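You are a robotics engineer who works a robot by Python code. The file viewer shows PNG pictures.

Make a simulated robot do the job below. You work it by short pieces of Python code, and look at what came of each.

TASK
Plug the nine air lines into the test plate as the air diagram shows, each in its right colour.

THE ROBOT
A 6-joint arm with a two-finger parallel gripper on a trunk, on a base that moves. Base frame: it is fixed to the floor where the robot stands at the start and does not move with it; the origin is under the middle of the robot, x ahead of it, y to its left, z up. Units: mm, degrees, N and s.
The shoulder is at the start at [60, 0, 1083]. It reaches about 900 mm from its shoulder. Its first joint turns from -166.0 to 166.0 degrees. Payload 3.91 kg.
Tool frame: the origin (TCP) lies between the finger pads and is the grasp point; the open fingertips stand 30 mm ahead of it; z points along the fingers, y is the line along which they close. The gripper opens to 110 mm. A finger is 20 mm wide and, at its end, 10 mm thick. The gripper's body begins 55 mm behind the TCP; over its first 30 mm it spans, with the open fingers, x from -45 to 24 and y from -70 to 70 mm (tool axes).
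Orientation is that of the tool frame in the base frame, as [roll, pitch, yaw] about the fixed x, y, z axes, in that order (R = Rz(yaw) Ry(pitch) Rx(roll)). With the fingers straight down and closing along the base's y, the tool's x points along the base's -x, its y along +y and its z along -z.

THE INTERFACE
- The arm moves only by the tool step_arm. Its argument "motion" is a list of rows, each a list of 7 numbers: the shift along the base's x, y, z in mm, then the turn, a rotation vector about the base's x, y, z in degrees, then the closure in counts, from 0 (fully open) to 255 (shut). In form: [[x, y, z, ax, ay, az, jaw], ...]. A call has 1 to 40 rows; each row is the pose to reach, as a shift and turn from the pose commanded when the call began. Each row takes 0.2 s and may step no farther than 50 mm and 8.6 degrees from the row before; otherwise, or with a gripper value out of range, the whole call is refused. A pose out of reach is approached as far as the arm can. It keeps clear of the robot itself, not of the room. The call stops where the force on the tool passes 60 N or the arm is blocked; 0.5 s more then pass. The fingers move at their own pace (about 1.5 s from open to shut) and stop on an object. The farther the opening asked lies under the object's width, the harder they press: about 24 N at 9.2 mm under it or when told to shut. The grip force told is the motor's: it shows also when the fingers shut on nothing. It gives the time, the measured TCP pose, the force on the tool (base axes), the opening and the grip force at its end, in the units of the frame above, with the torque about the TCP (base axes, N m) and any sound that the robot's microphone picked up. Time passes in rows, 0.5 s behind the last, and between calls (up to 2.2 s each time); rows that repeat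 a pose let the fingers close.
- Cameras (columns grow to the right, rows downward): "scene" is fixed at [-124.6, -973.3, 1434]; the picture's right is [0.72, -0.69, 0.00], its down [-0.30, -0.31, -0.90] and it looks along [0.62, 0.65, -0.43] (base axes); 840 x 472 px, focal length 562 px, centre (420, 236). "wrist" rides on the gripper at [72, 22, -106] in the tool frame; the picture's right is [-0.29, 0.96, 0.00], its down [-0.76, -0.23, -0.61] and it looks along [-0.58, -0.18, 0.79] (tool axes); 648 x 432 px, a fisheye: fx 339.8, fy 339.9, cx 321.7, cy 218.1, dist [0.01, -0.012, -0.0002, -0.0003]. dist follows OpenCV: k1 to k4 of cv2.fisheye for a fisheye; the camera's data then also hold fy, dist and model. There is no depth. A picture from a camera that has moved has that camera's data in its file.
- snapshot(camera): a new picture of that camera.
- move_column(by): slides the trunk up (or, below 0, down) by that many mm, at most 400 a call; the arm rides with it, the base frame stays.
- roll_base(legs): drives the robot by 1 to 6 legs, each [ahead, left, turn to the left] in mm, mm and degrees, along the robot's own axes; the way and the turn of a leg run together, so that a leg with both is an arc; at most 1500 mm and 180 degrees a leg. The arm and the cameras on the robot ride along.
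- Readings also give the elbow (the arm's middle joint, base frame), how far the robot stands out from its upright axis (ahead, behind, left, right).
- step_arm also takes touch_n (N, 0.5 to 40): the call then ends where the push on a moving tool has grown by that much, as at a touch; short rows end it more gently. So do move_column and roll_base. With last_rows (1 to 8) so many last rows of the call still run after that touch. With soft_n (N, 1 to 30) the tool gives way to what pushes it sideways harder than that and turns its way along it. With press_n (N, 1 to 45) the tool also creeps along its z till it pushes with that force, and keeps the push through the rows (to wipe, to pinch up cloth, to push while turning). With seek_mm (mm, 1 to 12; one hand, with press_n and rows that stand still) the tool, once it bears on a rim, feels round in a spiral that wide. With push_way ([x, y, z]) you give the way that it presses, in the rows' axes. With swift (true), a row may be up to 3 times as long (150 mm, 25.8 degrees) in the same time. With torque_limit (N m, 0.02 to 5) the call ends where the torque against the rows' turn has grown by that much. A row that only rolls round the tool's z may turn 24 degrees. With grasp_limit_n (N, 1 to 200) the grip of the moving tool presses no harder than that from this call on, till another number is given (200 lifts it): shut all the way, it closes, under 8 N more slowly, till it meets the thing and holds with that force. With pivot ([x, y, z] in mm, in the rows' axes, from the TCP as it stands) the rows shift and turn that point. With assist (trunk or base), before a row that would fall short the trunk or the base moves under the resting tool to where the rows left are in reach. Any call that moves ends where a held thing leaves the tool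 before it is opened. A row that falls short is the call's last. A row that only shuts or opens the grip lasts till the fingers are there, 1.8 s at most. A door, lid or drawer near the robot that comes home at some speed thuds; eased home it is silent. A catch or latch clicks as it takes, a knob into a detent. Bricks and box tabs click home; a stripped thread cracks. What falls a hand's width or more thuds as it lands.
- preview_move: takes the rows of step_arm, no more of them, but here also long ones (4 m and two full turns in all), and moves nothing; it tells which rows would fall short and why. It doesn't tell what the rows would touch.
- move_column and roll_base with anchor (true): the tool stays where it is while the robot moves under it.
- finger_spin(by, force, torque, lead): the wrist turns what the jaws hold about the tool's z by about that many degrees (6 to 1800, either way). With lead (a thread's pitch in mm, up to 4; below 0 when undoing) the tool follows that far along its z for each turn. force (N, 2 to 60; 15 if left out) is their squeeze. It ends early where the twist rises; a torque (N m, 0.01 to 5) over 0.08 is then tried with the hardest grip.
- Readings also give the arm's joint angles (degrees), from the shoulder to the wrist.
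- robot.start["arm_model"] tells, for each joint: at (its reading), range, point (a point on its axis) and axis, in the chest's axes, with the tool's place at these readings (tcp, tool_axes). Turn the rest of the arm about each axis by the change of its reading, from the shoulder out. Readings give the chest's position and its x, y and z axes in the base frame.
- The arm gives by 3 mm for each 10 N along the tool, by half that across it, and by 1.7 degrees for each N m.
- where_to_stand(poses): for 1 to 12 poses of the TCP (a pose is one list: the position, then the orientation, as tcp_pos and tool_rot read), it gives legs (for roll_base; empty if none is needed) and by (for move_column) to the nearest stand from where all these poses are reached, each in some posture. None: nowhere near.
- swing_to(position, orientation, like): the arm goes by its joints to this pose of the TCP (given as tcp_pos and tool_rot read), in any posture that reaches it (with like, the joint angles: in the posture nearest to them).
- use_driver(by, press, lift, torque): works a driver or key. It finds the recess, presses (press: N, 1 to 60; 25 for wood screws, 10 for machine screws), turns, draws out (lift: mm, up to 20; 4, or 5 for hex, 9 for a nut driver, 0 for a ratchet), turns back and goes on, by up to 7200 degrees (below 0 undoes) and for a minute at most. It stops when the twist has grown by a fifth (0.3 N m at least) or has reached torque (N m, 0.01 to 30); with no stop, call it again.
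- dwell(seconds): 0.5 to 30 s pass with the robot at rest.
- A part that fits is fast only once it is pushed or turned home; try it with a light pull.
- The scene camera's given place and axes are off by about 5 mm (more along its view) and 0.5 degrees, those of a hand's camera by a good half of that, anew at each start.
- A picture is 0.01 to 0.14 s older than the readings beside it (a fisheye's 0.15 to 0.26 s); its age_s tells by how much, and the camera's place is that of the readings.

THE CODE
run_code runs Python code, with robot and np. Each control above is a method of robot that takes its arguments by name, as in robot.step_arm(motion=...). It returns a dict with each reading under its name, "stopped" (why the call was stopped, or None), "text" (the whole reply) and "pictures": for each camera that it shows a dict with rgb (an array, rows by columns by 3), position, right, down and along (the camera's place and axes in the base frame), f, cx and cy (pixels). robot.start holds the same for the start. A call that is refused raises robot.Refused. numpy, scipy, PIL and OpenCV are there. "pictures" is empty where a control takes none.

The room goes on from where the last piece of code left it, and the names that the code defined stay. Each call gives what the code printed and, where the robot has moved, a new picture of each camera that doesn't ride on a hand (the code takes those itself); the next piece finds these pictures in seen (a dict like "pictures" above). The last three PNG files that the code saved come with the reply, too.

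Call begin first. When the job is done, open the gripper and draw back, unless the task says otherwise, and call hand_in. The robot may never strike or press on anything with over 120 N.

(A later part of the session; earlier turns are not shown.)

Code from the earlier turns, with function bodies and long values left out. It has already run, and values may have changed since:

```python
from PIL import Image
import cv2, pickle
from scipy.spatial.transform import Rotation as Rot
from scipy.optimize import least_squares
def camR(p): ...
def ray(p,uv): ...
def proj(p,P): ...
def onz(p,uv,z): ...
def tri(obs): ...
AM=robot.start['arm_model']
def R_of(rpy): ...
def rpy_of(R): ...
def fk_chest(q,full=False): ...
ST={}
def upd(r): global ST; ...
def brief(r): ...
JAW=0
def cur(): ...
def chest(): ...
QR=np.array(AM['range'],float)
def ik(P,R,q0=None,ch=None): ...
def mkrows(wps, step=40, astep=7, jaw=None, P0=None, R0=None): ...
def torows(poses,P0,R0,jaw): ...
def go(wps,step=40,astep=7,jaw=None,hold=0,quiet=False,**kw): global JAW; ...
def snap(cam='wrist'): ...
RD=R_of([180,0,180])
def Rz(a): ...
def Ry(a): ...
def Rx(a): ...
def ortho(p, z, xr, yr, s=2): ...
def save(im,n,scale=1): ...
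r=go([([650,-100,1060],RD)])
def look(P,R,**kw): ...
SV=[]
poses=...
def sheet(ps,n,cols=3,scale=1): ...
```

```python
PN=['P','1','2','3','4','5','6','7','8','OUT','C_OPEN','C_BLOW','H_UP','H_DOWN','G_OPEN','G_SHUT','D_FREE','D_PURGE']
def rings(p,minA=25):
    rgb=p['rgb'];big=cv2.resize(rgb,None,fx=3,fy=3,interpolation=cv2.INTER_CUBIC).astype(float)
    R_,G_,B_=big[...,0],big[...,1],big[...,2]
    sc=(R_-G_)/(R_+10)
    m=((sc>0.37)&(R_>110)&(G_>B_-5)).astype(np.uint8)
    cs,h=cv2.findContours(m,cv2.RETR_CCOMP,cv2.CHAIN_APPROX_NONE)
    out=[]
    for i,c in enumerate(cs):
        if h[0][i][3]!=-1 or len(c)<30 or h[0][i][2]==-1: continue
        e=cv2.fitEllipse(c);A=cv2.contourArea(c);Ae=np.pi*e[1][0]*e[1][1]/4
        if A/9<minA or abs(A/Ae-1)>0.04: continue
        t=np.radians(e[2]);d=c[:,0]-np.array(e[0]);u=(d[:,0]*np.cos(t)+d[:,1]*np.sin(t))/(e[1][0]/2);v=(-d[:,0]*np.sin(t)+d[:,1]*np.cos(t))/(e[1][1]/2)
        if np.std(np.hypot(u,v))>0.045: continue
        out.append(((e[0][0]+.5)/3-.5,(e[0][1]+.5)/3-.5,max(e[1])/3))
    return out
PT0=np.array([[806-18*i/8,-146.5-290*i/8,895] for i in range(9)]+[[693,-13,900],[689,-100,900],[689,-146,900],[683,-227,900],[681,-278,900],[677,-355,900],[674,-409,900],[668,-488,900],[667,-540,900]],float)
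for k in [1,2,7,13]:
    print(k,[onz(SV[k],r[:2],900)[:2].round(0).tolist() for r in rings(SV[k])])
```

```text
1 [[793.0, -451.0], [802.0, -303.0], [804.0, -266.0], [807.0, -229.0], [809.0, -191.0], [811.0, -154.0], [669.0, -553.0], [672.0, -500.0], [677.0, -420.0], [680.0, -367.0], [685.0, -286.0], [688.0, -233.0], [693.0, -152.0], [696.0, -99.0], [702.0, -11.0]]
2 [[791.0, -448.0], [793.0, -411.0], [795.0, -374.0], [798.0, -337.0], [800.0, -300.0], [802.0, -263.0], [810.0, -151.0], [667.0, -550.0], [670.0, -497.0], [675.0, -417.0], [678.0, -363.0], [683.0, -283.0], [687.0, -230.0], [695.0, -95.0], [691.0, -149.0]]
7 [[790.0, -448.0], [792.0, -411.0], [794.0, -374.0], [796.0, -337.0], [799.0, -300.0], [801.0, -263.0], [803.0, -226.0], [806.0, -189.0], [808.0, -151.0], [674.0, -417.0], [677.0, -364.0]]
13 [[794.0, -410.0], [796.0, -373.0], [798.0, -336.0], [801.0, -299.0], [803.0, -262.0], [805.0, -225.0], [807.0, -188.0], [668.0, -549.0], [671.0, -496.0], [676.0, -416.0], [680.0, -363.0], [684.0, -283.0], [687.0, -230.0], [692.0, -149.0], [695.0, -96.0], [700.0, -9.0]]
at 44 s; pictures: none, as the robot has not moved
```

```python
PT0=np.array([[808-18*i/8,-151-297*i/8,900] for i in range(9)]+[[700,-9,900],[695,-96,900],[692,-149,900],[687,-230,900],[684,-283,900],[678,-363,900],[675,-417,900],[670,-497,900],[667,-550,900]],float)
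OBS=[]
for k,p in enumerate(SV):
    for r in rings(p):
        X=onz(p,r[:2],900);d=np.linalg.norm(PT0-X,axis=1);j=d.argmin()
        if d[j]<15: OBS.append((k,j,r[0],r[1]))
OBS=np.array(OBS);print(len(OBS))
def toolpose(p): return np.array(p['st']['tcp_pos'],float),R_of(p['st']['tool_rot'])
# nominal hand-eye
for p in SV[:4]:
    P,R=toolpose(p); print(R.T@(p['position']-P),Rot.from_matrix(R.T@camR(p)).as_rotvec(degrees=True))
HE_t=np.mean([toolpose(p)[1].T@(p['position']-toolpose(p)[0]) for p in SV],0)
HE_R=Rot.from_matrix([toolpose(p)[1].T@camR(p) for p in SV]).mean().as_matrix()
def mkcam(p,P,R,t,Rc):
    C=R@Rc;q=dict(p);q.update(position=P+R@t,right=C[:,0],down=C[:,1],along=C[:,2]);return q
def BA(TP,sp=1.0,sr=0.3):
    n=len(SV)
    def unpack(x): return x[:6],x[6:60].reshape(18,3),x[60:].reshape(n,6)
    def f(x):
        he,pt,dp=unpack(x);res=[]
        Rc=Rot.from_rotvec(he[3:],degrees=True).as_matrix()@HE_R
        for k,p in enumerate(SV):
            P,R=TP[k];c=mkcam(p,P+dp[k,:3],Rot.from_rotvec(dp[k,3:],degrees=True).as_matrix()@R,HE_t+he[:3],Rc)
            o=OBS[OBS[:,0]==k];res.append(((proj(c,pt[o[:,1].astype(int)])-o[:,2:])/0.2).ravel())
        return np.r_[np.concatenate(res),(dp[:,:3]/sp).ravel(),(dp[:,3:]/sr).ravel(),he[:3]/3,he[3:]/.4]
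    s=least_squares(f,np.r_[np.zeros(6),PT0.ravel(),np.zeros(6*n)])
    print('rms px',np.std(s.fun[:2*len(OBS)])*.2)
    cov=np.linalg.inv(s.jac.T@s.jac);print('sd he',np.sqrt(np.diag(cov))[:9])
    return unpack(s.x)
he,pt,dp=BA([toolpose(p) for p in SV]);print(he);print(pt);print(np.c_[dp,[toolpose(p)[0]-np.array(q[0]) for p,q in zip(SV,poses)]])
```

```text
177
[  72.36   24.4  -107.02] [-25.78 -34.89 102.63]
[  70.97   22.61 -107.46] [-25.65 -34.73 102.55]
[  72.85   21.03 -106.87] [-25.93 -34.64 102.68]
[  71.91   22.79 -106.59] [-25.92 -34.91 102.5 ]
rms px 0.05705926203633143
sd he [0.57 0.58 1.04 0.11 0.14 0.14 0.71 0.69 1.11]
[-0.53  0.11  2.8   0.16  0.15 -0.14]
[[ 803.61 -154.61  903.98]
 [ 801.48 -190.62  904.07]
 [ 799.48 -226.52  904.02]
 [ 797.36 -262.43  904.07]
 [ 795.26 -298.33  904.12]
 [ 793.2  -334.27  904.11]
 [ 791.16 -370.18  904.14]
 [ 789.1  -406.11  904.15]
 [ 786.97 -441.96  904.2 ]
 [ 697.25  -17.14  904.19]
 [ 692.49 -101.08  904.16]
 [ 689.55 -153.03  904.08]
 [ 685.17 -230.87  904.11]
 [ 682.23 -282.74  904.11]
 [ 677.89 -360.57  904.04]
 [ 674.95 -412.53  904.03]
 [ 670.33 -490.37  904.17]
 [ 667.34 -542.24  904.27]]
[[-0.54  1.06 -0.15 -0.07 -0.09 -0.1  -0.1  -1.6   1.  ]
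 [-0.75  0.03  0.4  -0.05  0.09 -0.   -0.3   0.6  -2.2 ]
 [-0.04  0.39  0.22  0.07 -0.01 -0.03 -0.7   0.    0.7 ]
 [ 0.49  0.13 -0.19 -0.07  0.01  0.01  1.    0.7   1.  ]
 [ 0.3  -0.54 -0.18  0.03  0.01 -0.1  -1.2   0.2  -0.9 ]
 [-0.52  0.34 -0.94  0.01 -0.07 -0.06  0.5  -1.6   0.7 ]
 [ 0.23 -0.33  0.99 -0.1   0.01 -0.18 -0.1   0.2  -1.4 ]
 [-0.36 -0.83  0.15  0.03 -0.05  0.11  0.    1.    0.  ]
 [-0.42 -0.88  0.28 -0.01  0.02  0.1   0.5   0.8  -0.3 ]
 [ 0.73 -0.44 -0.1  -0.08 -0.06 -0.04 -0.2  -1.    0.2 ]
 [-0.41  1.1  -0.67 -0.03 -0.03  0.03 -1.4  -2.5   1.8 ]
 [ 0.64 -0.26  0.41  0.02  0.03  0.01 -1.2   3.1  -0.3 ]
 [-0.13 -0.13 -0.1  -0.07 -0.05  0.15  2.2   0.5  -1.9 ]
 [ 0.32  0.44 -0.   -0.09  0.11  0.14 -0.4  -1.3   1.3 ]
 [ 0.45 -0.1  -0.13 -0.06  0.19 -0.04  0.9   0.3  -0.7 ]]
at 44 s; pictures: none, as the robot has not moved
```

```python
def tool_from_cam(p):
    R=camR(p)@HE_R.T; u,_,vt=np.linalg.svd(R);R=u@vt
    return p['position']-R@HE_t,R
he2,pt2,dp2=BA([tool_from_cam(p) for p in SV],0.5,0.1);print(HE_t,he2);print(pt2);print(dp2)
# commanded chain
```

```text
rms px 0.06389808984818007
sd he [0.32 0.31 0.55 0.05 0.07 0.06 0.36 0.35 0.6 ]
[  71.81   22.67 -106.63] [-0.41  0.1   2.46  0.13  0.07 -0.05]
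[[ 804.18 -154.51  904.46]
 [ 802.01 -190.59  904.47]
 [ 799.96 -226.54  904.38]
 [ 797.79 -262.5   904.36]
 [ 795.64 -298.46  904.37]
 [ 793.54 -334.46  904.29]
 [ 791.43 -370.43  904.28]
 [ 789.32 -406.41  904.25]
 [ 787.15 -442.32  904.24]
 [ 697.87  -16.7   904.73]
 [ 692.97 -100.76  904.56]
 [ 689.97 -152.79  904.37]
 [ 685.46 -230.75  904.28]
 [ 682.43 -282.69  904.21]
 [ 677.97 -360.62  904.04]
 [ 674.94 -412.65  903.94]
 [ 670.23 -490.67  903.92]
 [ 667.18 -542.68  903.86]]
[[ 0.24  0.03 -0.31  0.06 -0.03  0.03]
 [-1.18  0.38 -0.16  0.09  0.01  0.03]
 [ 0.79  1.64 -0.03 -0.01 -0.02  0.06]
 [-0.23 -0.03 -0.5  -0.    0.11  0.01]
 [ 0.34 -1.1  -0.63 -0.04  0.02 -0.01]
 [-0.33 -0.13 -0.68 -0.03  0.06 -0.02]
 [-0.07  0.41  0.03 -0.01  0.01  0.  ]
 [ 0.32 -1.05  0.72 -0.06 -0.06 -0.06]
 [-0.77  0.21 -0.13 -0.06  0.02 -0.05]
 [ 0.   -0.55 -1.05 -0.    0.04 -0.1 ]
 [ 0.7   0.49  1.24  0.03 -0.08  0.05]
 [-0.57  0.09  0.4  -0.09 -0.11  0.05]
 [-0.04  0.31  0.64 -0.   -0.06  0.03]
 [ 0.17 -0.2   0.39  0.07  0.04 -0.04]
 [ 0.64 -0.49  0.07  0.   -0.02 -0.05]]
at 44 s; pictures: none, as the robot has not moved
```

```python
def avgpose(p):
    a=toolpose(p);b=tool_from_cam(p)
    return (a[0]+b[0])/2,Rot.from_matrix([a[1],b[1]]).mean().as_matrix()
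he,pt,dp=BA([avgpose(p) for p in SV],0.4,0.06);print(he,dp.std(0))
PORT={n:pt[i].copy() for i,n in enumerate(PN)};PTS=pt.copy();print(pt)
CAM_t=HE_t+he[:3];CAM_R=Rot.from_rotvec(he[3:],degrees=True).as_matrix()@HE_R
print(CAM_t,CAM_R.T)
def calib(p):
    P,R=avgpose(p);c=mkcam(p,P,R,CAM_t,CAM_R);c['P']=P;c['R']=R;return c
def lookc(P,R,**kw): return calib(look(P,R,**kw))
LV=[]
for P,R in [([540,-480,1030],RD),([520,-640,1000],RD),([500,-380,1000],RD),([520,-100,1000],RD),([540,130,1000],RD),([450,170,940],RD)]:
    LV.append(lookc(P,R))
sheet(LV,'a.png')
save(LV[-1]['rgb'][::-1,::-1],'b.png',2.5)
```

```text
rms px 0.06572338231491683
sd he [0.27 0.25 0.45 0.04 0.05 0.05 0.29 0.28 0.49]
[-0.44  0.21  2.88  0.15  0.11 -0.12] [0.37 0.49 0.36 0.02 0.02 0.04]
[[ 803.84 -154.42  904.02]
 [ 801.72 -190.45  904.05]
 [ 799.74 -226.38  903.96]
 [ 797.61 -262.31  903.96]
 [ 795.51 -298.24  903.98]
 [ 793.46 -334.22  903.91]
 [ 791.41 -370.18  903.9 ]
 [ 789.3  -406.14  903.93]
 [ 787.17 -442.04  903.94]
 [ 697.45  -16.91  904.3 ]
 [ 692.66 -100.87  904.19]
 [ 689.73 -152.84  904.02]
 [ 685.32 -230.7   903.97]
 [ 682.35 -282.61  903.91]
 [ 677.98 -360.5   903.78]
 [ 675.   -412.51  903.73]
 [ 670.37 -490.47  903.77]
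 [ 667.37 -542.43  903.78]]
[  71.37   22.88 -103.76] [[-0.29  0.96  0.  ]
 [-0.76 -0.23 -0.61]
 [-0.58 -0.18  0.79]]
at 60 s; pictures: scene, a.png, b.png
```

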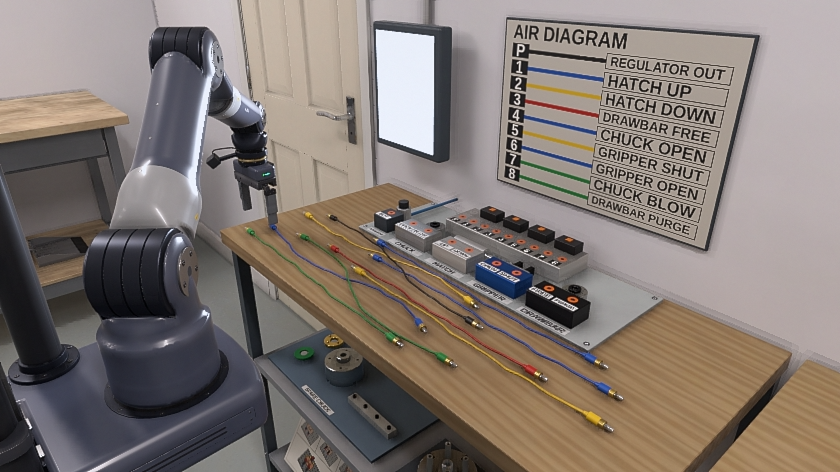

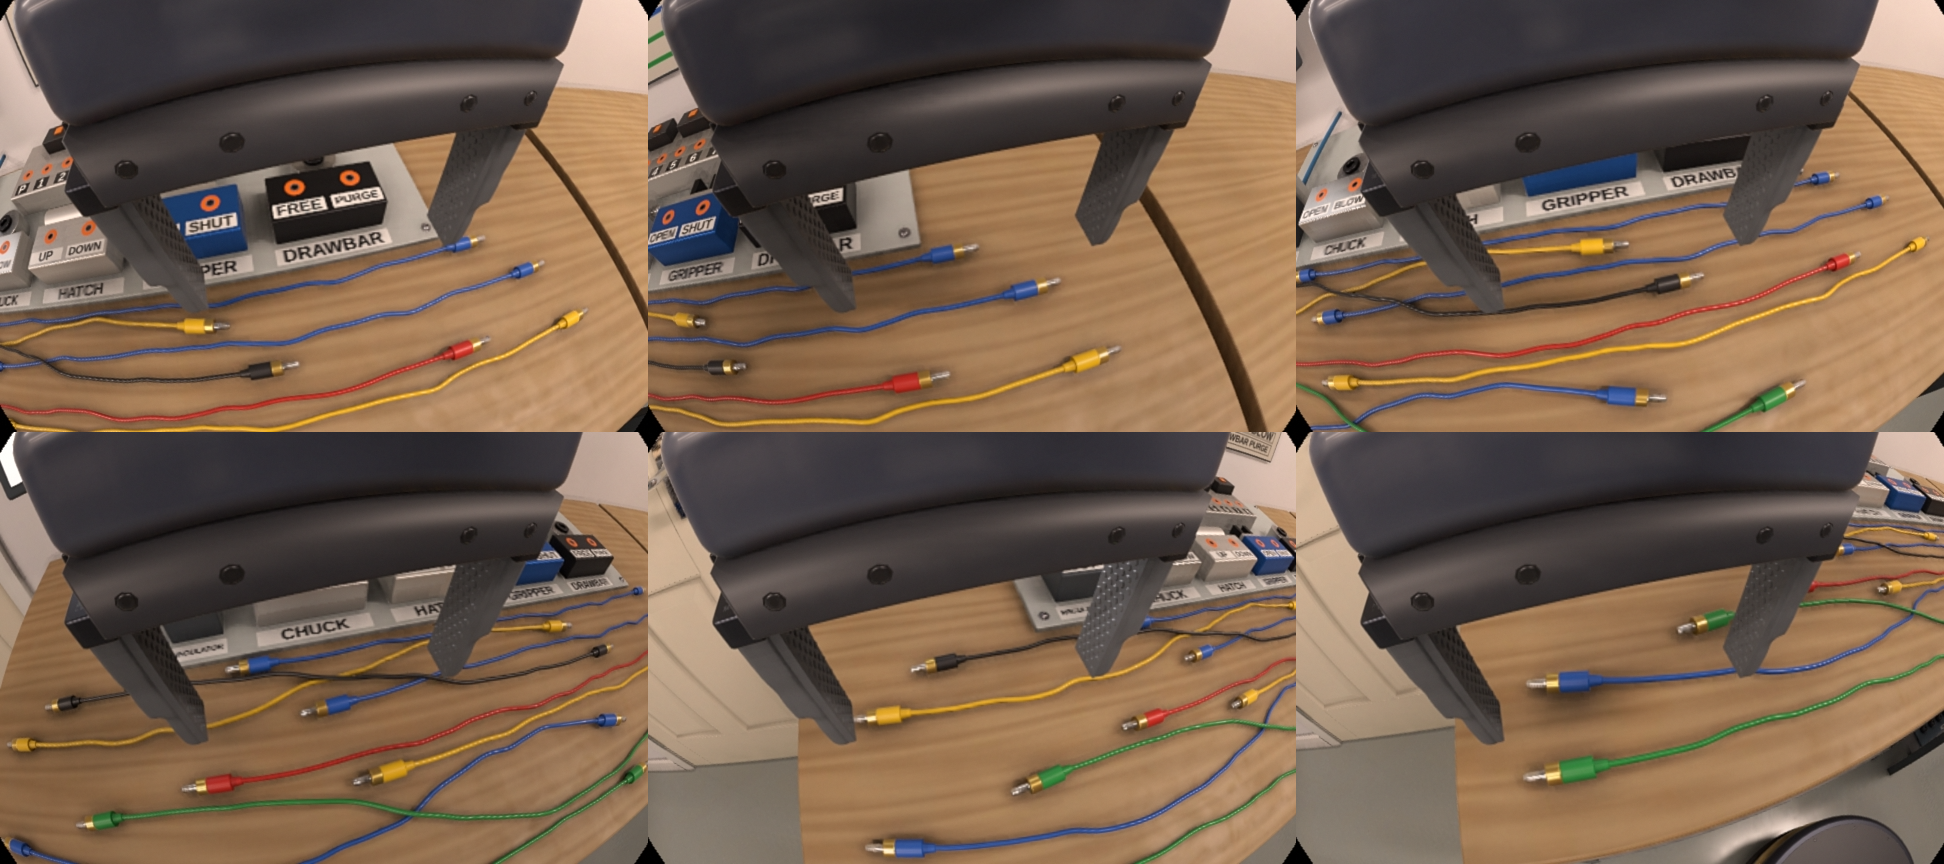

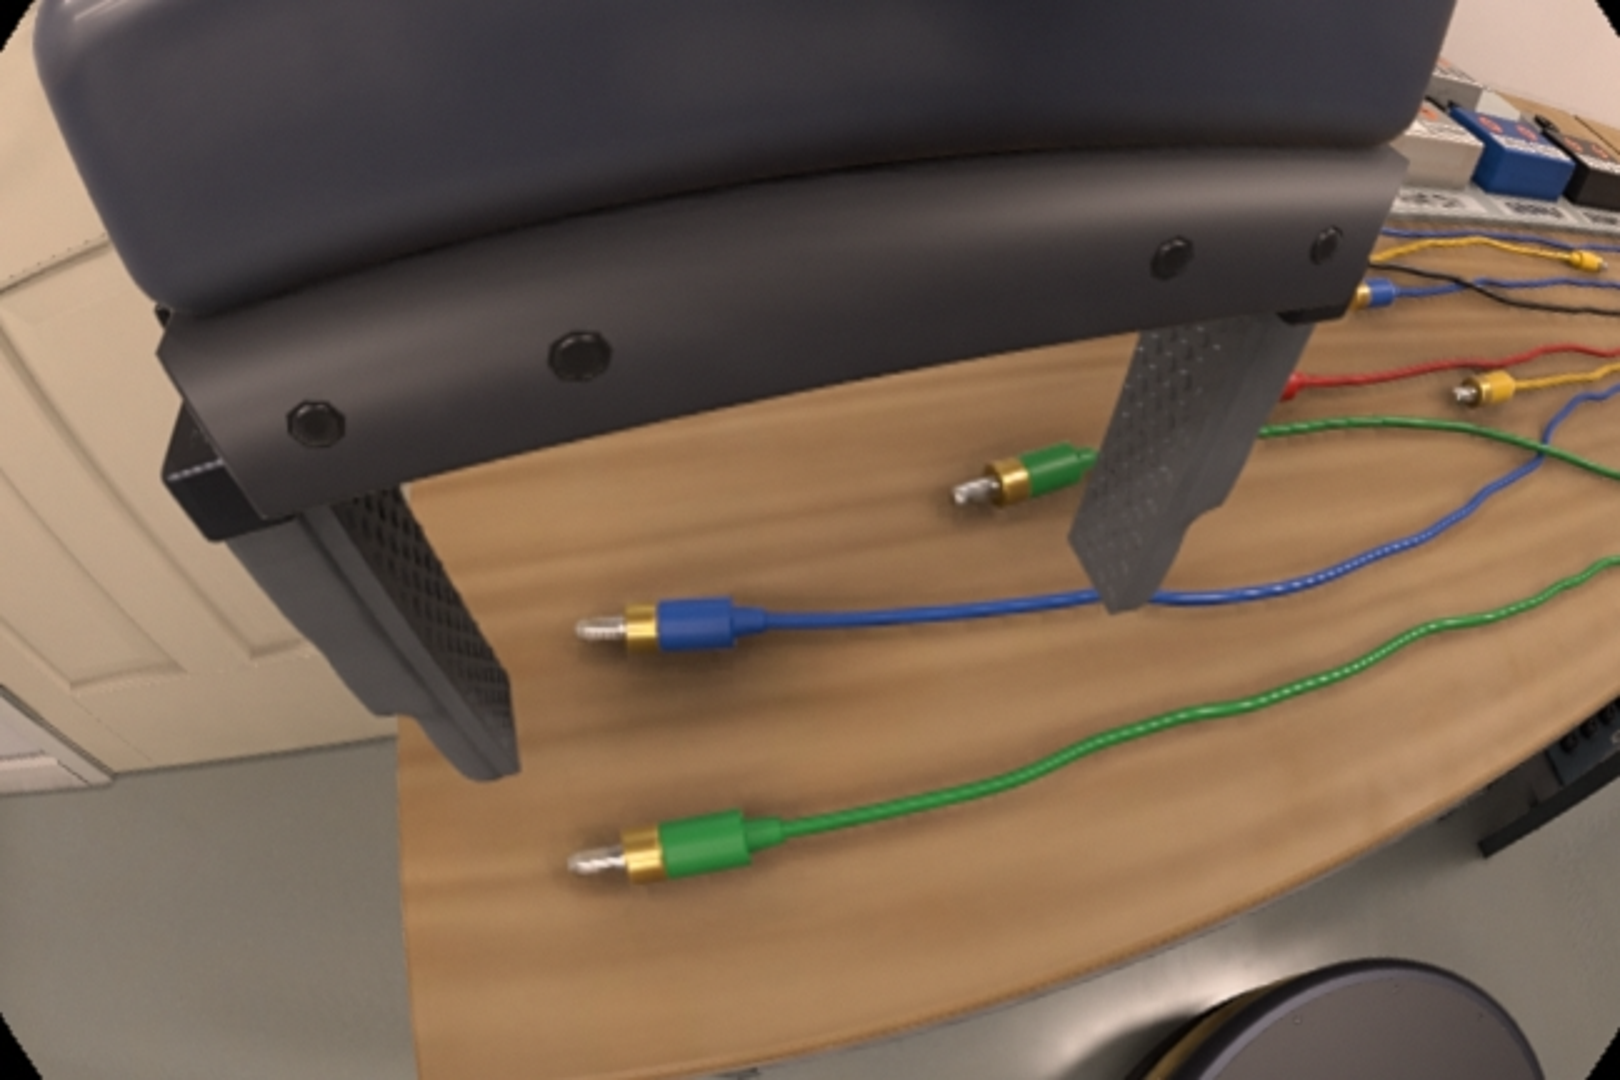

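```python
def unflip(u,v,s=1): return (647-((u+.5)/s-.5),431-((v+.5)/s-.5))
print(tri([(LV[5],unflip(577,629,2.5)),(LV[4],unflip(866-648,847-432))]))
print(tri([(LV[5],unflip(695,624,2.5)),(LV[4],unflip(908-648,848-432))]))
def grid(im,xr,yr,s,step=10):
    im=im.copy()
    for x in np.arange(np.ceil(xr[0]/step)*step,xr[1],step):
        v=int(round((xr[1]-x)*s));cv2.line(im,(0,v),(12,v),(255,255,255),1);cv2.putText(im,str(int(x)),(14,v+4),0,.4,(255,255,255),1)
    for y in np.arange(np.ceil(yr[0]/step)*step,yr[1],step):
        u=int(round((yr[1]-y)*s));cv2.line(im,(u,0),(u,12),(255,255,255),1);cv2.putText(im,str(int(y)),(u-12,24),0,.4,(255,255,255),1)
    return im
xr,yr=(410,510),(130,250)
a=ortho(LV[5],868,xr,yr,8);b=ortho(LV[4],868,xr,yr,8)
save(np.hstack([grid(a,xr,yr,8),grid(b,xr,yr,8)]),'a.png')
```

```text
(array([495.67, 216.95, 866.8 ]), array([0.31, 0.31]))
(array([489.47, 188.31, 866.49]), array([0.82, 0.82]))
at 60 s; pictures: a.png
```

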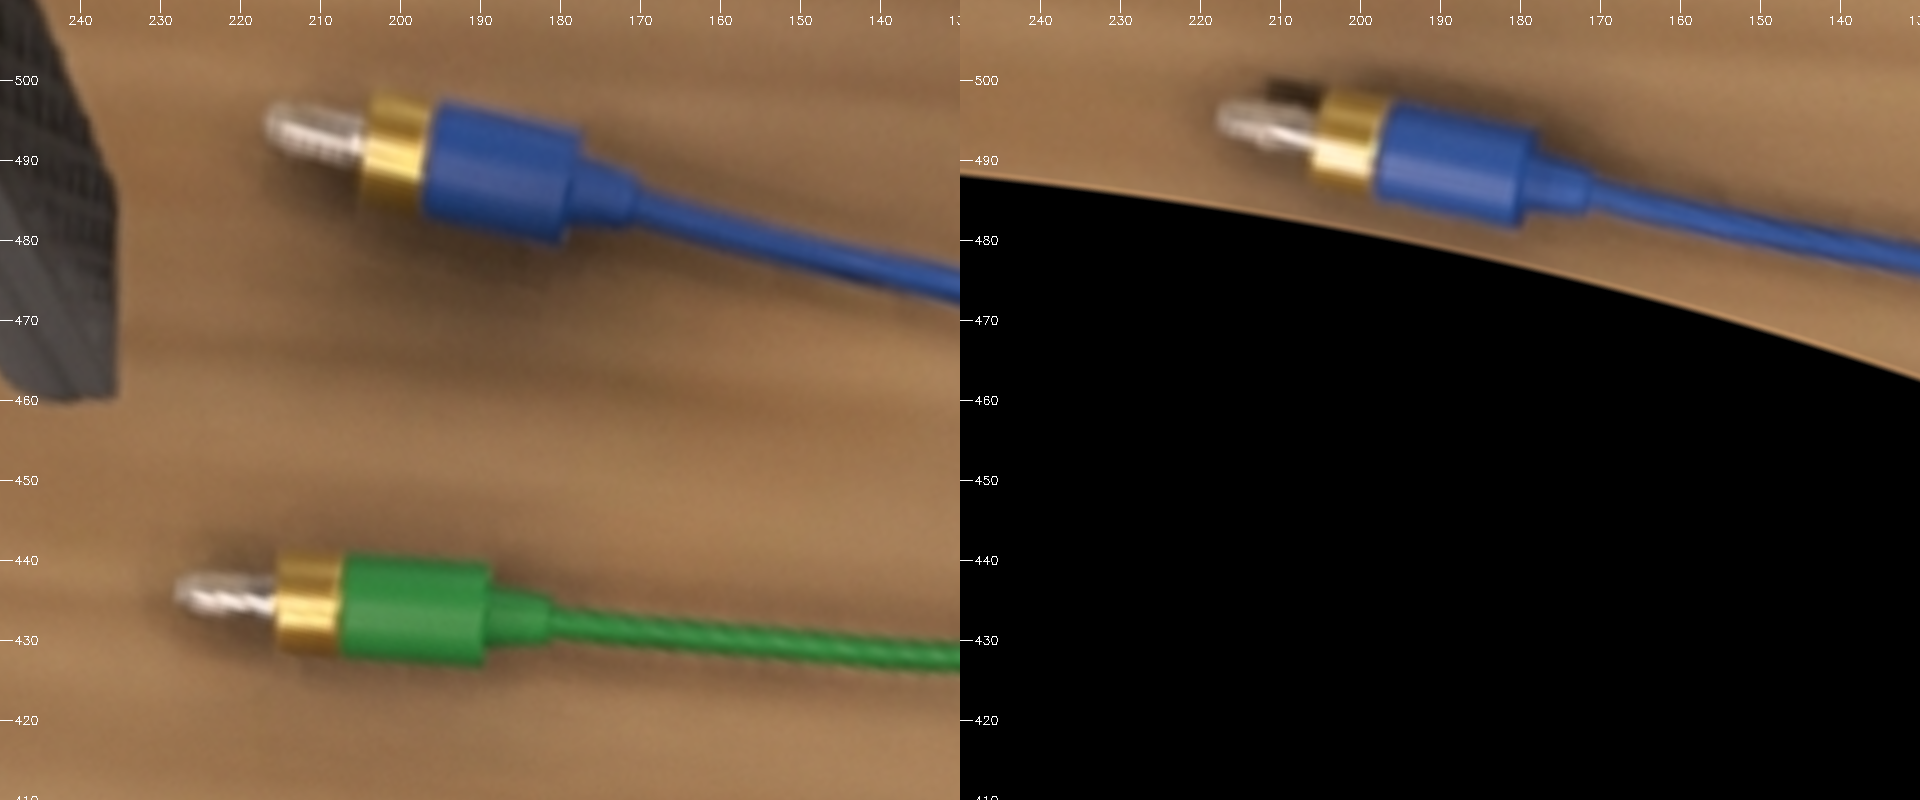

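```python
SVc=[calib(p) for p in SV]
# mask of free field (gripper open)
def freemask():
    m=np.zeros((432,648),np.uint8)
    poly=np.array([(0,80),(0,431),(647,431),(647,140),(560,135),(520,125),(470,135),(490,190),(470,215),(440,245),(424,215),(450,130),(330,150),(215,180),(165,190),(205,260),(212,312),(180,315),(150,285),(85,222),(60,215),(50,140),(0,140)],np.int32)
    cv2.fillPoly(m,[poly],1);m=m[::-1,::-1].copy()
    yy,xx=np.mgrid[:432,:648];m[np.hypot(xx-322,yy-218)>355]=0
    return m
FM=freemask()
def mosaic(ps,z,xr,yr,s=2):
    xs=np.arange(xr[1],xr[0],-1/s);ys=np.arange(yr[1],yr[0],-1/s)
    X,Y=np.meshgrid(xs,ys,indexing='ij');G=np.stack([X,Y,np.full_like(X,z)],-1)
    out=np.zeros(X.shape+(3,),np.uint8);best=np.full(X.shape,1e9)
    for p in ps:
        uv=proj(p,G).astype(np.float32)
        im=cv2.remap(p['rgb'],uv[...,0],uv[...,1],cv2.INTER_CUBIC)
        ok=cv2.remap(FM,uv[...,0],uv[...,1],cv2.INTER_NEAREST)>0
        d=np.linalg.norm(G-p['position'],axis=-1);c=d*d/abs(p['position'][2]-z);c[~ok]=1e9
        w=c<best;out[w]=im[w];best[w]=c[w]
    return out
xr,yr=(600,930),(-650,80)
save(grid(mosaic(SVc[:9]+SVc[12:],904,xr,yr,2.5),xr,yr,2.5,20),'a.png')
xr,yr=(320,700),(-780,280)
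save(grid(mosaic(LV+SVc[:4],864,xr,yr,1.8),xr,yr,1.8,50),'b.png')
# valve button, knob, wall
def U(k,u,v): return (SVc[k],unflip(u-648*(k%3),v-432*((k%9)//3)))
print('button1',tri([U(7,941,1121),U(9,163,308),U(8,1389,1166)]))
print('valve1 top front-left',tri([U(7,908,1132),U(9,134,320),U(8,1366,1175)]))
print('valve4 top front-right',tri([U(7,1205,1070),U(9,461,256),U(8,1708,1116)]))
print('knob',tri([U(0,247,267),U(1,725,314),U(11,1438,337)]))
print('wall tube end',tri([U(6,294,1055),U(7,764,1149),U(2,1334,203)]))
```

```text
button1 (array([ 845.73, -209.44,  926.75]), array([0.45, 0.66, 0.8 ]))
valve1 top front-left (array([ 843.79, -183.23,  923.75]), array([2.07, 3.16, 1.18]))
valve4 top front-right (array([ 823.82, -456.25,  917.31]), array([1.74, 2.85, 2.95]))
knob (array([740.57, -17.02, 917.14]), array([0.54, 0.67, 0.96]))
wall tube end (array([917.92, -30.19, 882.03]), array([0.33, 0.82, 0.53]))
at 60 s; pictures: a.png, b.png
```

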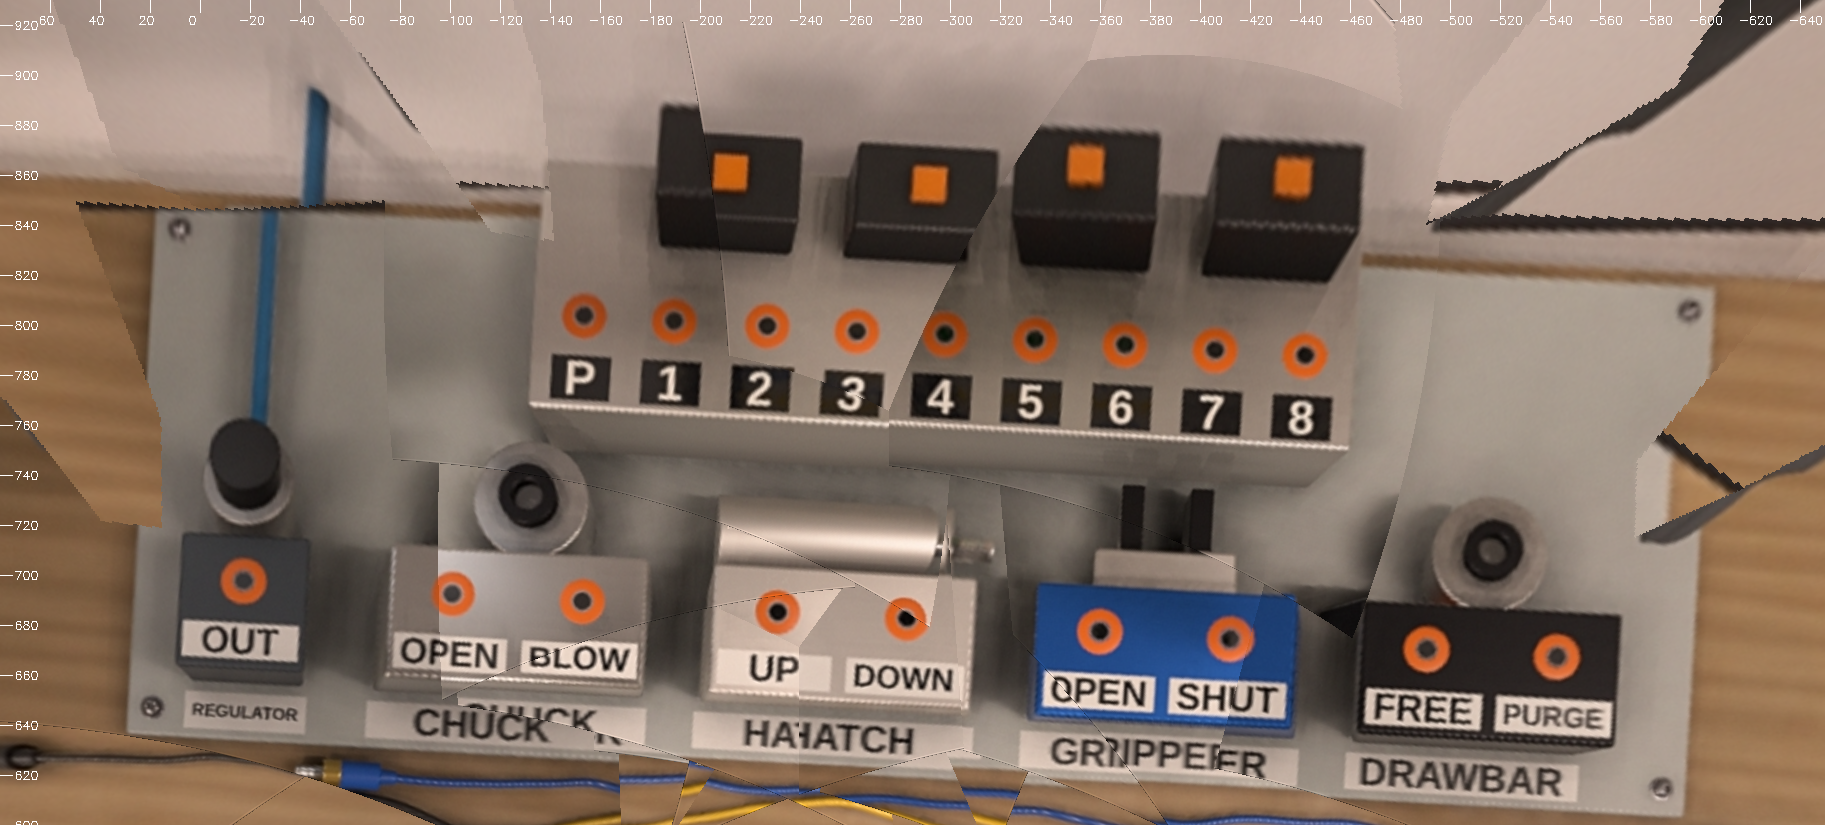

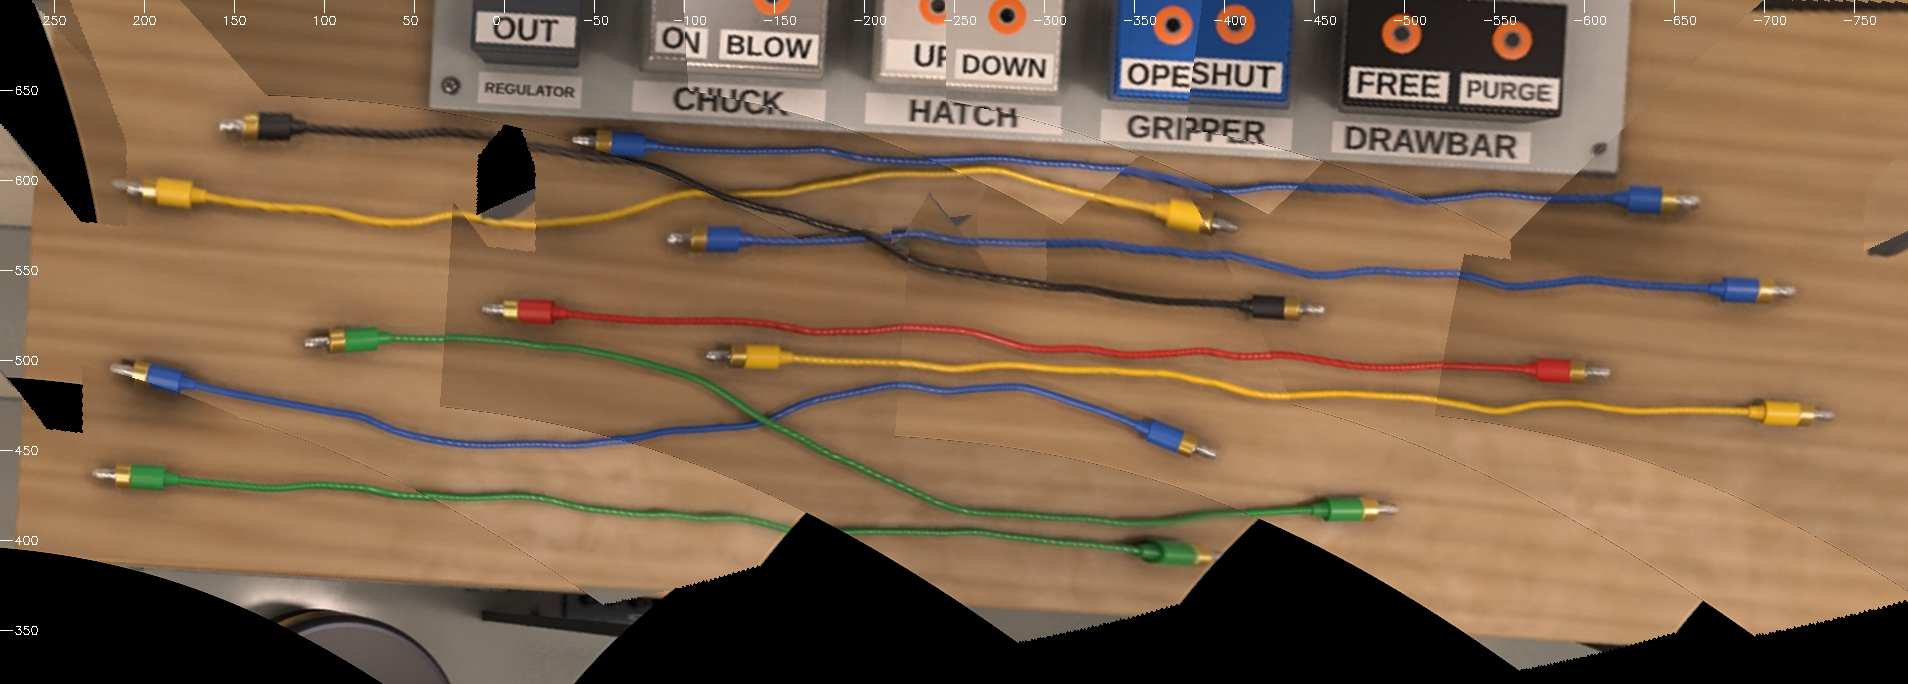

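```python
TC=mkcam(SV[0],np.zeros(3),np.eye(3),CAM_t,CAM_R)
def ony(c,uv,y):
    o,d=ray(c,uv);return o+d*(y-o[1])/d[1]
for uv,y in [((1070,540),-55),((1113,612),-55),((508,675),55),((520,772),55),((1140,335),-55)]:
    print(ony(TC,unflip(*uv,2.5),y))
def jaw(op): return int(np.clip(round(255*(1-op/110)),0,255))
def grip(j,n=1,**kw):
    global JAW
    JAW=j
    r=upd(robot.step_arm(motion=[[0,0,0,0,0,0,int(j)]]*n,**kw));brief(r);return r
go([([480,-100,1000],RD)],hold=2)
grip(jaw(30),2);p1=snap();grip(255,2);p2=snap()
def crop(p,box,s):
    im=p['rgb'][::-1,::-1];return cv2.resize(im[box[1]:box[3],box[0]:box[2]],None,fx=s,fy=s,interpolation=cv2.INTER_CUBIC)
def drawpts(im,c,pts,box,s,col=(0,255,255),line=False):
    uv=proj(c,np.array(pts,float));uv=np.c_[647-uv[:,0]-box[0],431-uv[:,1]-box[1]];uv=(uv+.5)*s-.5
    if line: cv2.polylines(im,[np.round(uv*16).astype(np.int32)],False,col,1,cv2.LINE_AA,4)
    else:
        for u in uv: cv2.circle(im,(int(round(u[0]*16)),int(round(u[1]*16))),32,col,-1,cv2.LINE_AA,4)
    return im
box=(230,130,430,330)
a=crop(p1,box,4);b=crop(p2,box,4)
drawpts(a,TC,[[x,y,30] for x in(-10,10) for y in(-15,15)],box,4);drawpts(b,TC,[[x,y,30] for x in(-10,10) for y in(0,)],box,4)
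save(np.hstack([a,b]),'a.png')
```

```text
[ -8.59 -55.    28.  ]
[  9.8  -55.    27.21]
[-7.29 55.   23.93]
[11.61 55.   23.81]
[ -9.65 -55.   -24.03]
t 61.8 tcp [479.6, -101.0, 1000.6] [179.9, -0.1, 179.9] F [-0.4, 0.1, -0.3] T [0.0, -0.02, -0.01] open 109.9 gf 0.1 q [-21.2, 33.5, 0.0, 87.2, 0.3, 59.3, 21.1]  
t 63.4 tcp [479.6, -100.6, 1000.7] [179.9, 0.0, 179.9] F [0.5, -0.2, 0.0] T [0.02, 0.04, 0.0] open 31.0 gf 0.1 q [-21.3, 33.5, 0.0, 87.2, 0.3, 59.3, 21.2]  
t 64.4 tcp [479.6, -100.5, 1001.1] [-180.0, -0.1, 179.9] F [0.6, -0.7, 0.1] T [0.0, -0.01, 0.0] open 0.0 gf 18.7 q [-21.3, 33.5, 0.0, 87.1, 0.2, 59.4, 21.2]
at 64 s; pictures: scene, a.png
```

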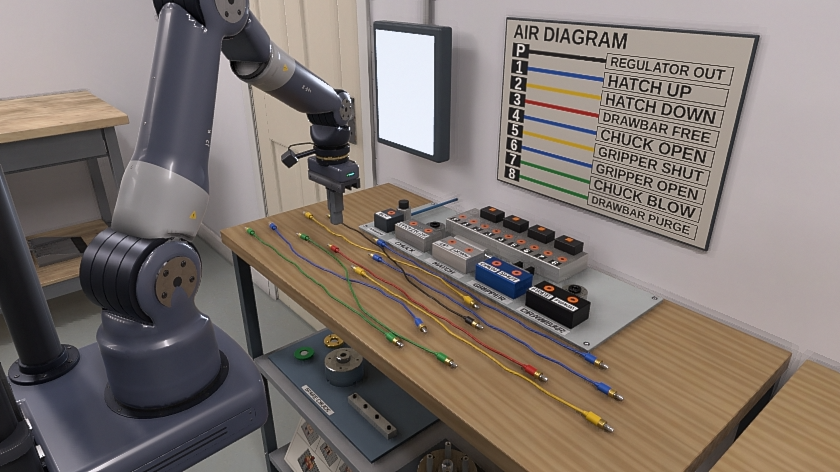

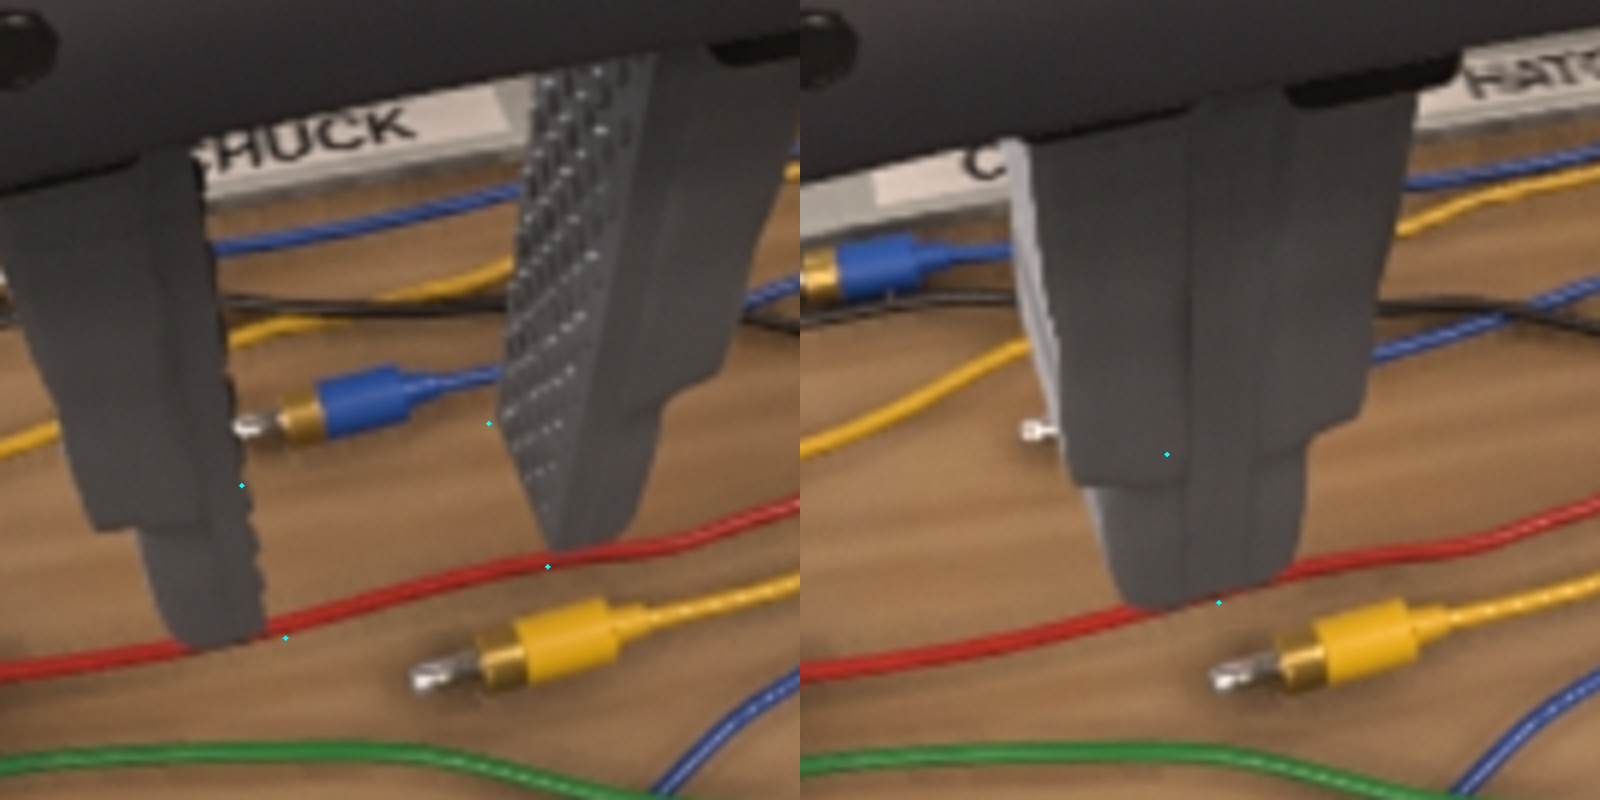

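```python
from scipy.ndimage import map_coordinates, gaussian_filter
from scipy.optimize import minimize
ZB=860.0; ZA=866.5; AL=40.
def RP(psi,th): return Rz(psi)@Ry(th)@RD
def dirpsi(psi): return Rz(psi)@np.array([-1.,0,0])
TD=np.array([np.sin(np.radians(AL)),0,np.cos(np.radians(AL))]); UD=np.array([np.cos(np.radians(AL)),0,-np.sin(np.radians(AL))])
GT=np.array([-5.7,0,25.]); GS=32.
def plugedges(tip,a,o,d=0.5,parts='all'):
    # a: unit vector pointing from rear to tip
    v=o-tip;vp=v-(v@a)*a;D=np.linalg.norm(vp);e1=vp/D;e2=np.cross(a,e1)
    A=[];B=[]
    def side(ss,r):
        c=r/D;s=np.sqrt(1-c*c)
        for sg in(-1,1):
            n=c*e1+sg*s*e2
            for t in ss: A.append(tip-a*t+n*(r-d));B.append(tip-a*t+n*(r+d))
    def arc(t,r,angs):
        for g in np.radians(angs):
            n=np.cos(g)*e1+np.sin(g)*e2;A.append(tip-a*(t-d)+n*r);B.append(tip-a*(t+d)+n*r)
    side(np.arange(3,11.1,1.6),2.75);side(np.arange(14,20.5,1.5),6.2)
    arc(21,6.4,np.arange(-60,61,12));arc(13,6.2,np.arange(-60,61,15))
    A.append(tip+a*d);B.append(tip-a*d)
    if parts=='all':
        side(np.arange(22,38.5,1.5),6.5);side(np.arange(41,46.5,2),3.3);arc(39,6.5,[-70,-55,-40,40,55,70])
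    return np.array(A),np.array(B)
def samp(img,uv): return np.stack([map_coordinates(img[...,k],[uv[...,1],uv[...,0]],order=1,mode='nearest') for k in range(3)],-1)
def escore(c,img,tip,a,d=0.5,parts='all'):
    A,B=plugedges(tip,a,np.array(c['position']),d,parts)
    return np.sqrt(np.linalg.norm(samp(img,proj(c,A))-samp(img,proj(c,B)),axis=1)+2).mean()
def fitbench(c,mid,psi,rng=5,arng=10,z=None):
    # mid: point 30 mm behind tip (sleeve centre)
    z=ZA if z is None else z
    img=c['rgb'].astype(float);imgb=gaussian_filter(img,(1,1,0))
    def T(x):
        a=dirpsi(x[2]);return np.array([x[0],x[1],z])+30*a,a
    cand=[(escore(c,imgb,*T((mid[0]+i,mid[1]+j,psi+k)),d=1.0),mid[0]+i,mid[1]+j,psi+k) for i in np.arange(-rng,rng+.1,1.5) for j in np.arange(-rng,rng+.1,1.5) for k in np.arange(-arng,arng+.1,5)]
    cand.sort(reverse=True);best=None
    for cd in cand[:4]:
        x0=np.array(cd[1:]);s=minimize(lambda x:-escore(c,img,*T(x)),x0,method='Nelder-Mead',options=dict(initial_simplex=x0+np.vstack([np.zeros(3),np.diag([.8,.8,2.5])]),xatol=.03,fatol=1e-3))
        if best is None or s.fun<best.fun: best=s
    return best.x,-best.fun
def plugview(c,tip,a,s=5,half=60):
    uv=proj(c,tip-25*a);u=int(np.clip(647-uv[0],half,648-half));v=int(np.clip(431-uv[1],half,432-half));box=(u-half,v-half,u+half,v+half)
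    im=crop(c,box,s);A,B=plugedges(tip,a,np.array(c['position']),0.)
    uv=proj(c,A);uv=(np.c_[647-uv[:,0]-box[0],431-uv[:,1]-box[1]]+.5)*s-.5
    for q in uv: cv2.circle(im,(int(q[0]*16),int(q[1]*16)),20,(255,0,255),-1,cv2.LINE_AA,4)
    return im
# clearance model: plate frame
YAW=np.degrees(np.arctan2(PORT['OUT'][0]-PORT['D_PURGE'][0],PORT['OUT'][1]-PORT['D_PURGE'][1]));print(YAW)
RB=Rz(-YAW);OB=PORT['4']*[1,1,0]
def tob(P): return (np.asarray(P)-OB)@RB
print(tob(PTS))
BOX={'bench':([-435,-560,800],[110,560,860]),'plate':([-170,-325,860],[95,325,864]),'wall':([102,-2000,0],[300,2000,2500]),'manifold':([-36,-165,860],[70,165,904]),'valves':([29,-155,904],[62,118,927]),'front':([-148,-278,860],[-95,303,904]),'mocks':([-95,-250,860],[-40,300,900]),'knob':([-85,262,860],[-57,292,918]),'board':([90,-330,990],[300,330,1500])}
def boxpts(lo,hi,st=6):
    g=[np.linspace(lo[i],hi[i],max(2,int((hi[i]-lo[i])/st)+1)) for i in range(3)]
    X=np.stack(np.meshgrid(*g,indexing='ij'),-1).reshape(-1,3)
    return X[(np.isclose(X,lo)|np.isclose(X,hi)).any(1)]
HAND={'body':boxpts([-45,-70,-85],[24,70,-55]),'upper':boxpts([-48,-60,-135],[45,60,-85],10),'wrist':boxpts([-50,-55,-255],[50,55,-135],14),'cam':boxpts([60,3,-138],[102,45,-92])}
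def clearance(P,R,op=30):
    H=dict(HAND);H['fing']=np.vstack([boxpts([-10,-op/2-17,-55],[10,op/2+17,5])])
    out=[]
    for hn,pts in H.items():
        W=tob(pts@R.T+P)
        for bn,(lo,hi) in BOX.items():
            dd=np.maximum(np.array(lo)-W,W-np.array(hi));d=np.where((dd<0).all(1),dd.max(1),np.linalg.norm(np.maximum(dd,0),axis=1))
            out.append((round(float(d.min()),1),hn,bn))
    return sorted(out)[:3]
def pickpose(mid,psi,dz=0):
    R=RP(psi,90-AL);g=np.array([mid[0],mid[1],ZA+dz])-(GS-30)*dirpsi(psi);return g-R@GT,R
def inspose(port,psi,h=0,tipT=None):
    R=RP(psi,-AL);tipT=GT+GS*TD if tipT is None else tipT
    return PORT[port]+[0,0,h]-R@tipT,R
x,s=fitbench(LV[2],(529,-424),88);print(x,s)
P,R=pickpose(x,x[2]);print(clearance(P,R),ik(P,R))
for psi in(0,30,60,90):
    P,R=inspose('P',psi,-13);print(psi,clearance(P,R),ik(P,R))
P,R=pickpose(x,x[2],45)
go([([500,-400,1000],RP(x[2],0))],jaw=jaw(32))
c=lookc(P,R);brief(ST)
x2,s=fitbench(c,x,x[2]);print(x2,s)
save(np.hstack([plugview(LV[2],np.r_[x[:2],ZA]+30*dirpsi(x[2]),dirpsi(x[2])),plugview(c,np.r_[x2[:2],ZA]+30*dirpsi(x2[2]),dirpsi(x2[2]))]),'a.png');sheet([c],'b.png',1,1.5)
```

```text
3.2765849175487665
[[   0.1   144.06  904.02]
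 [   0.04  107.97  904.05]
 [   0.11   71.99  903.96]
 [   0.05   36.    903.96]
 [   0.      0.    903.98]
 [   0.01  -36.03  903.91]
 [   0.02  -72.05  903.9 ]
 [  -0.03 -108.08  903.93]
 [  -0.1  -144.04  903.94]
 [-113.98  275.27  904.3 ]
 [-113.96  191.17  904.19]
 [-113.92  139.12  904.02]
 [-113.87   61.13  903.97]
 [-113.87    9.14  903.91]
 [-113.78  -68.87  903.78]
 [-113.78 -120.97  903.73]
 [-113.95 -199.07  903.77]
 [-113.98 -251.11  903.78]]
[ 528.67 -424.6    86.75] 6.343949985795097
[(16.1, 'fing', 'bench'), (27.8, 'body', 'bench'), (30.6, 'body', 'plate')] (array([ -1.82,  57.93,   0.  ,  83.62, -59.34,  62.5 , -44.23]), np.float64(5.1426453092843146e-12))
0 [(24.2, 'fing', 'manifold'), (31.3, 'fing', 'mocks'), (39.2, 'fing', 'valves')] (array([-10.66,  63.61,   0.  ,  52.53, -16.22,  25.19,  22.95]), np.float64(4.663247208055612e-13))
30 [(23.9, 'fing', 'valves'), (24.2, 'fing', 'manifold'), (28.3, 'fing', 'mocks')] (array([ -3.29,  65.32,   0.  ,  48.98,  32.06,  32.98, -48.8 ]), np.float64(2.0585168945550663e-13))
60 [(10.7, 'fing', 'valves'), (24.2, 'fing', 'manifold'), (28.2, 'fing', 'mocks')] (array([  1.77,  76.02,   0.  ,  26.72,  39.8 ,  62.23, -76.19]), np.float64(4.703003421368801e-13))
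90 [(3.3, 'fing', 'valves'), (14.8, 'body', 'board'), (21.9, 'upper', 'board')] (array([  3.15,  87.99,   0.  ,   2.  ,  40.04,  85.53, -92.44]), np.float64(31.626019768003424))
t 68.2 tcp [502.8, -399.2, 998.9] [179.4, 0.2, -93.4] F [0.4, -0.3, 0.3] T [0.03, -0.01, -0.02] open 32.3 gf 0.0 q [16.8, 35.3, 0.0, 84.3, 0.0, 60.9, -103.5]  
t 71.8 tcp [528.3, -407.0, 932.7] [-179.8, -50.2, -93.0] F [0.7, -0.2, 0.0] T [-0.03, -0.01, 0.02] open 32.3 gf 0.1 q [-1.8, 51.8, 0.0, 85.2, -58.0, 64.6, -48.6]  
[ 528.21 -424.55   85.49] 6.203679071503561
at 72 s; pictures: scene, a.png, b.png
```

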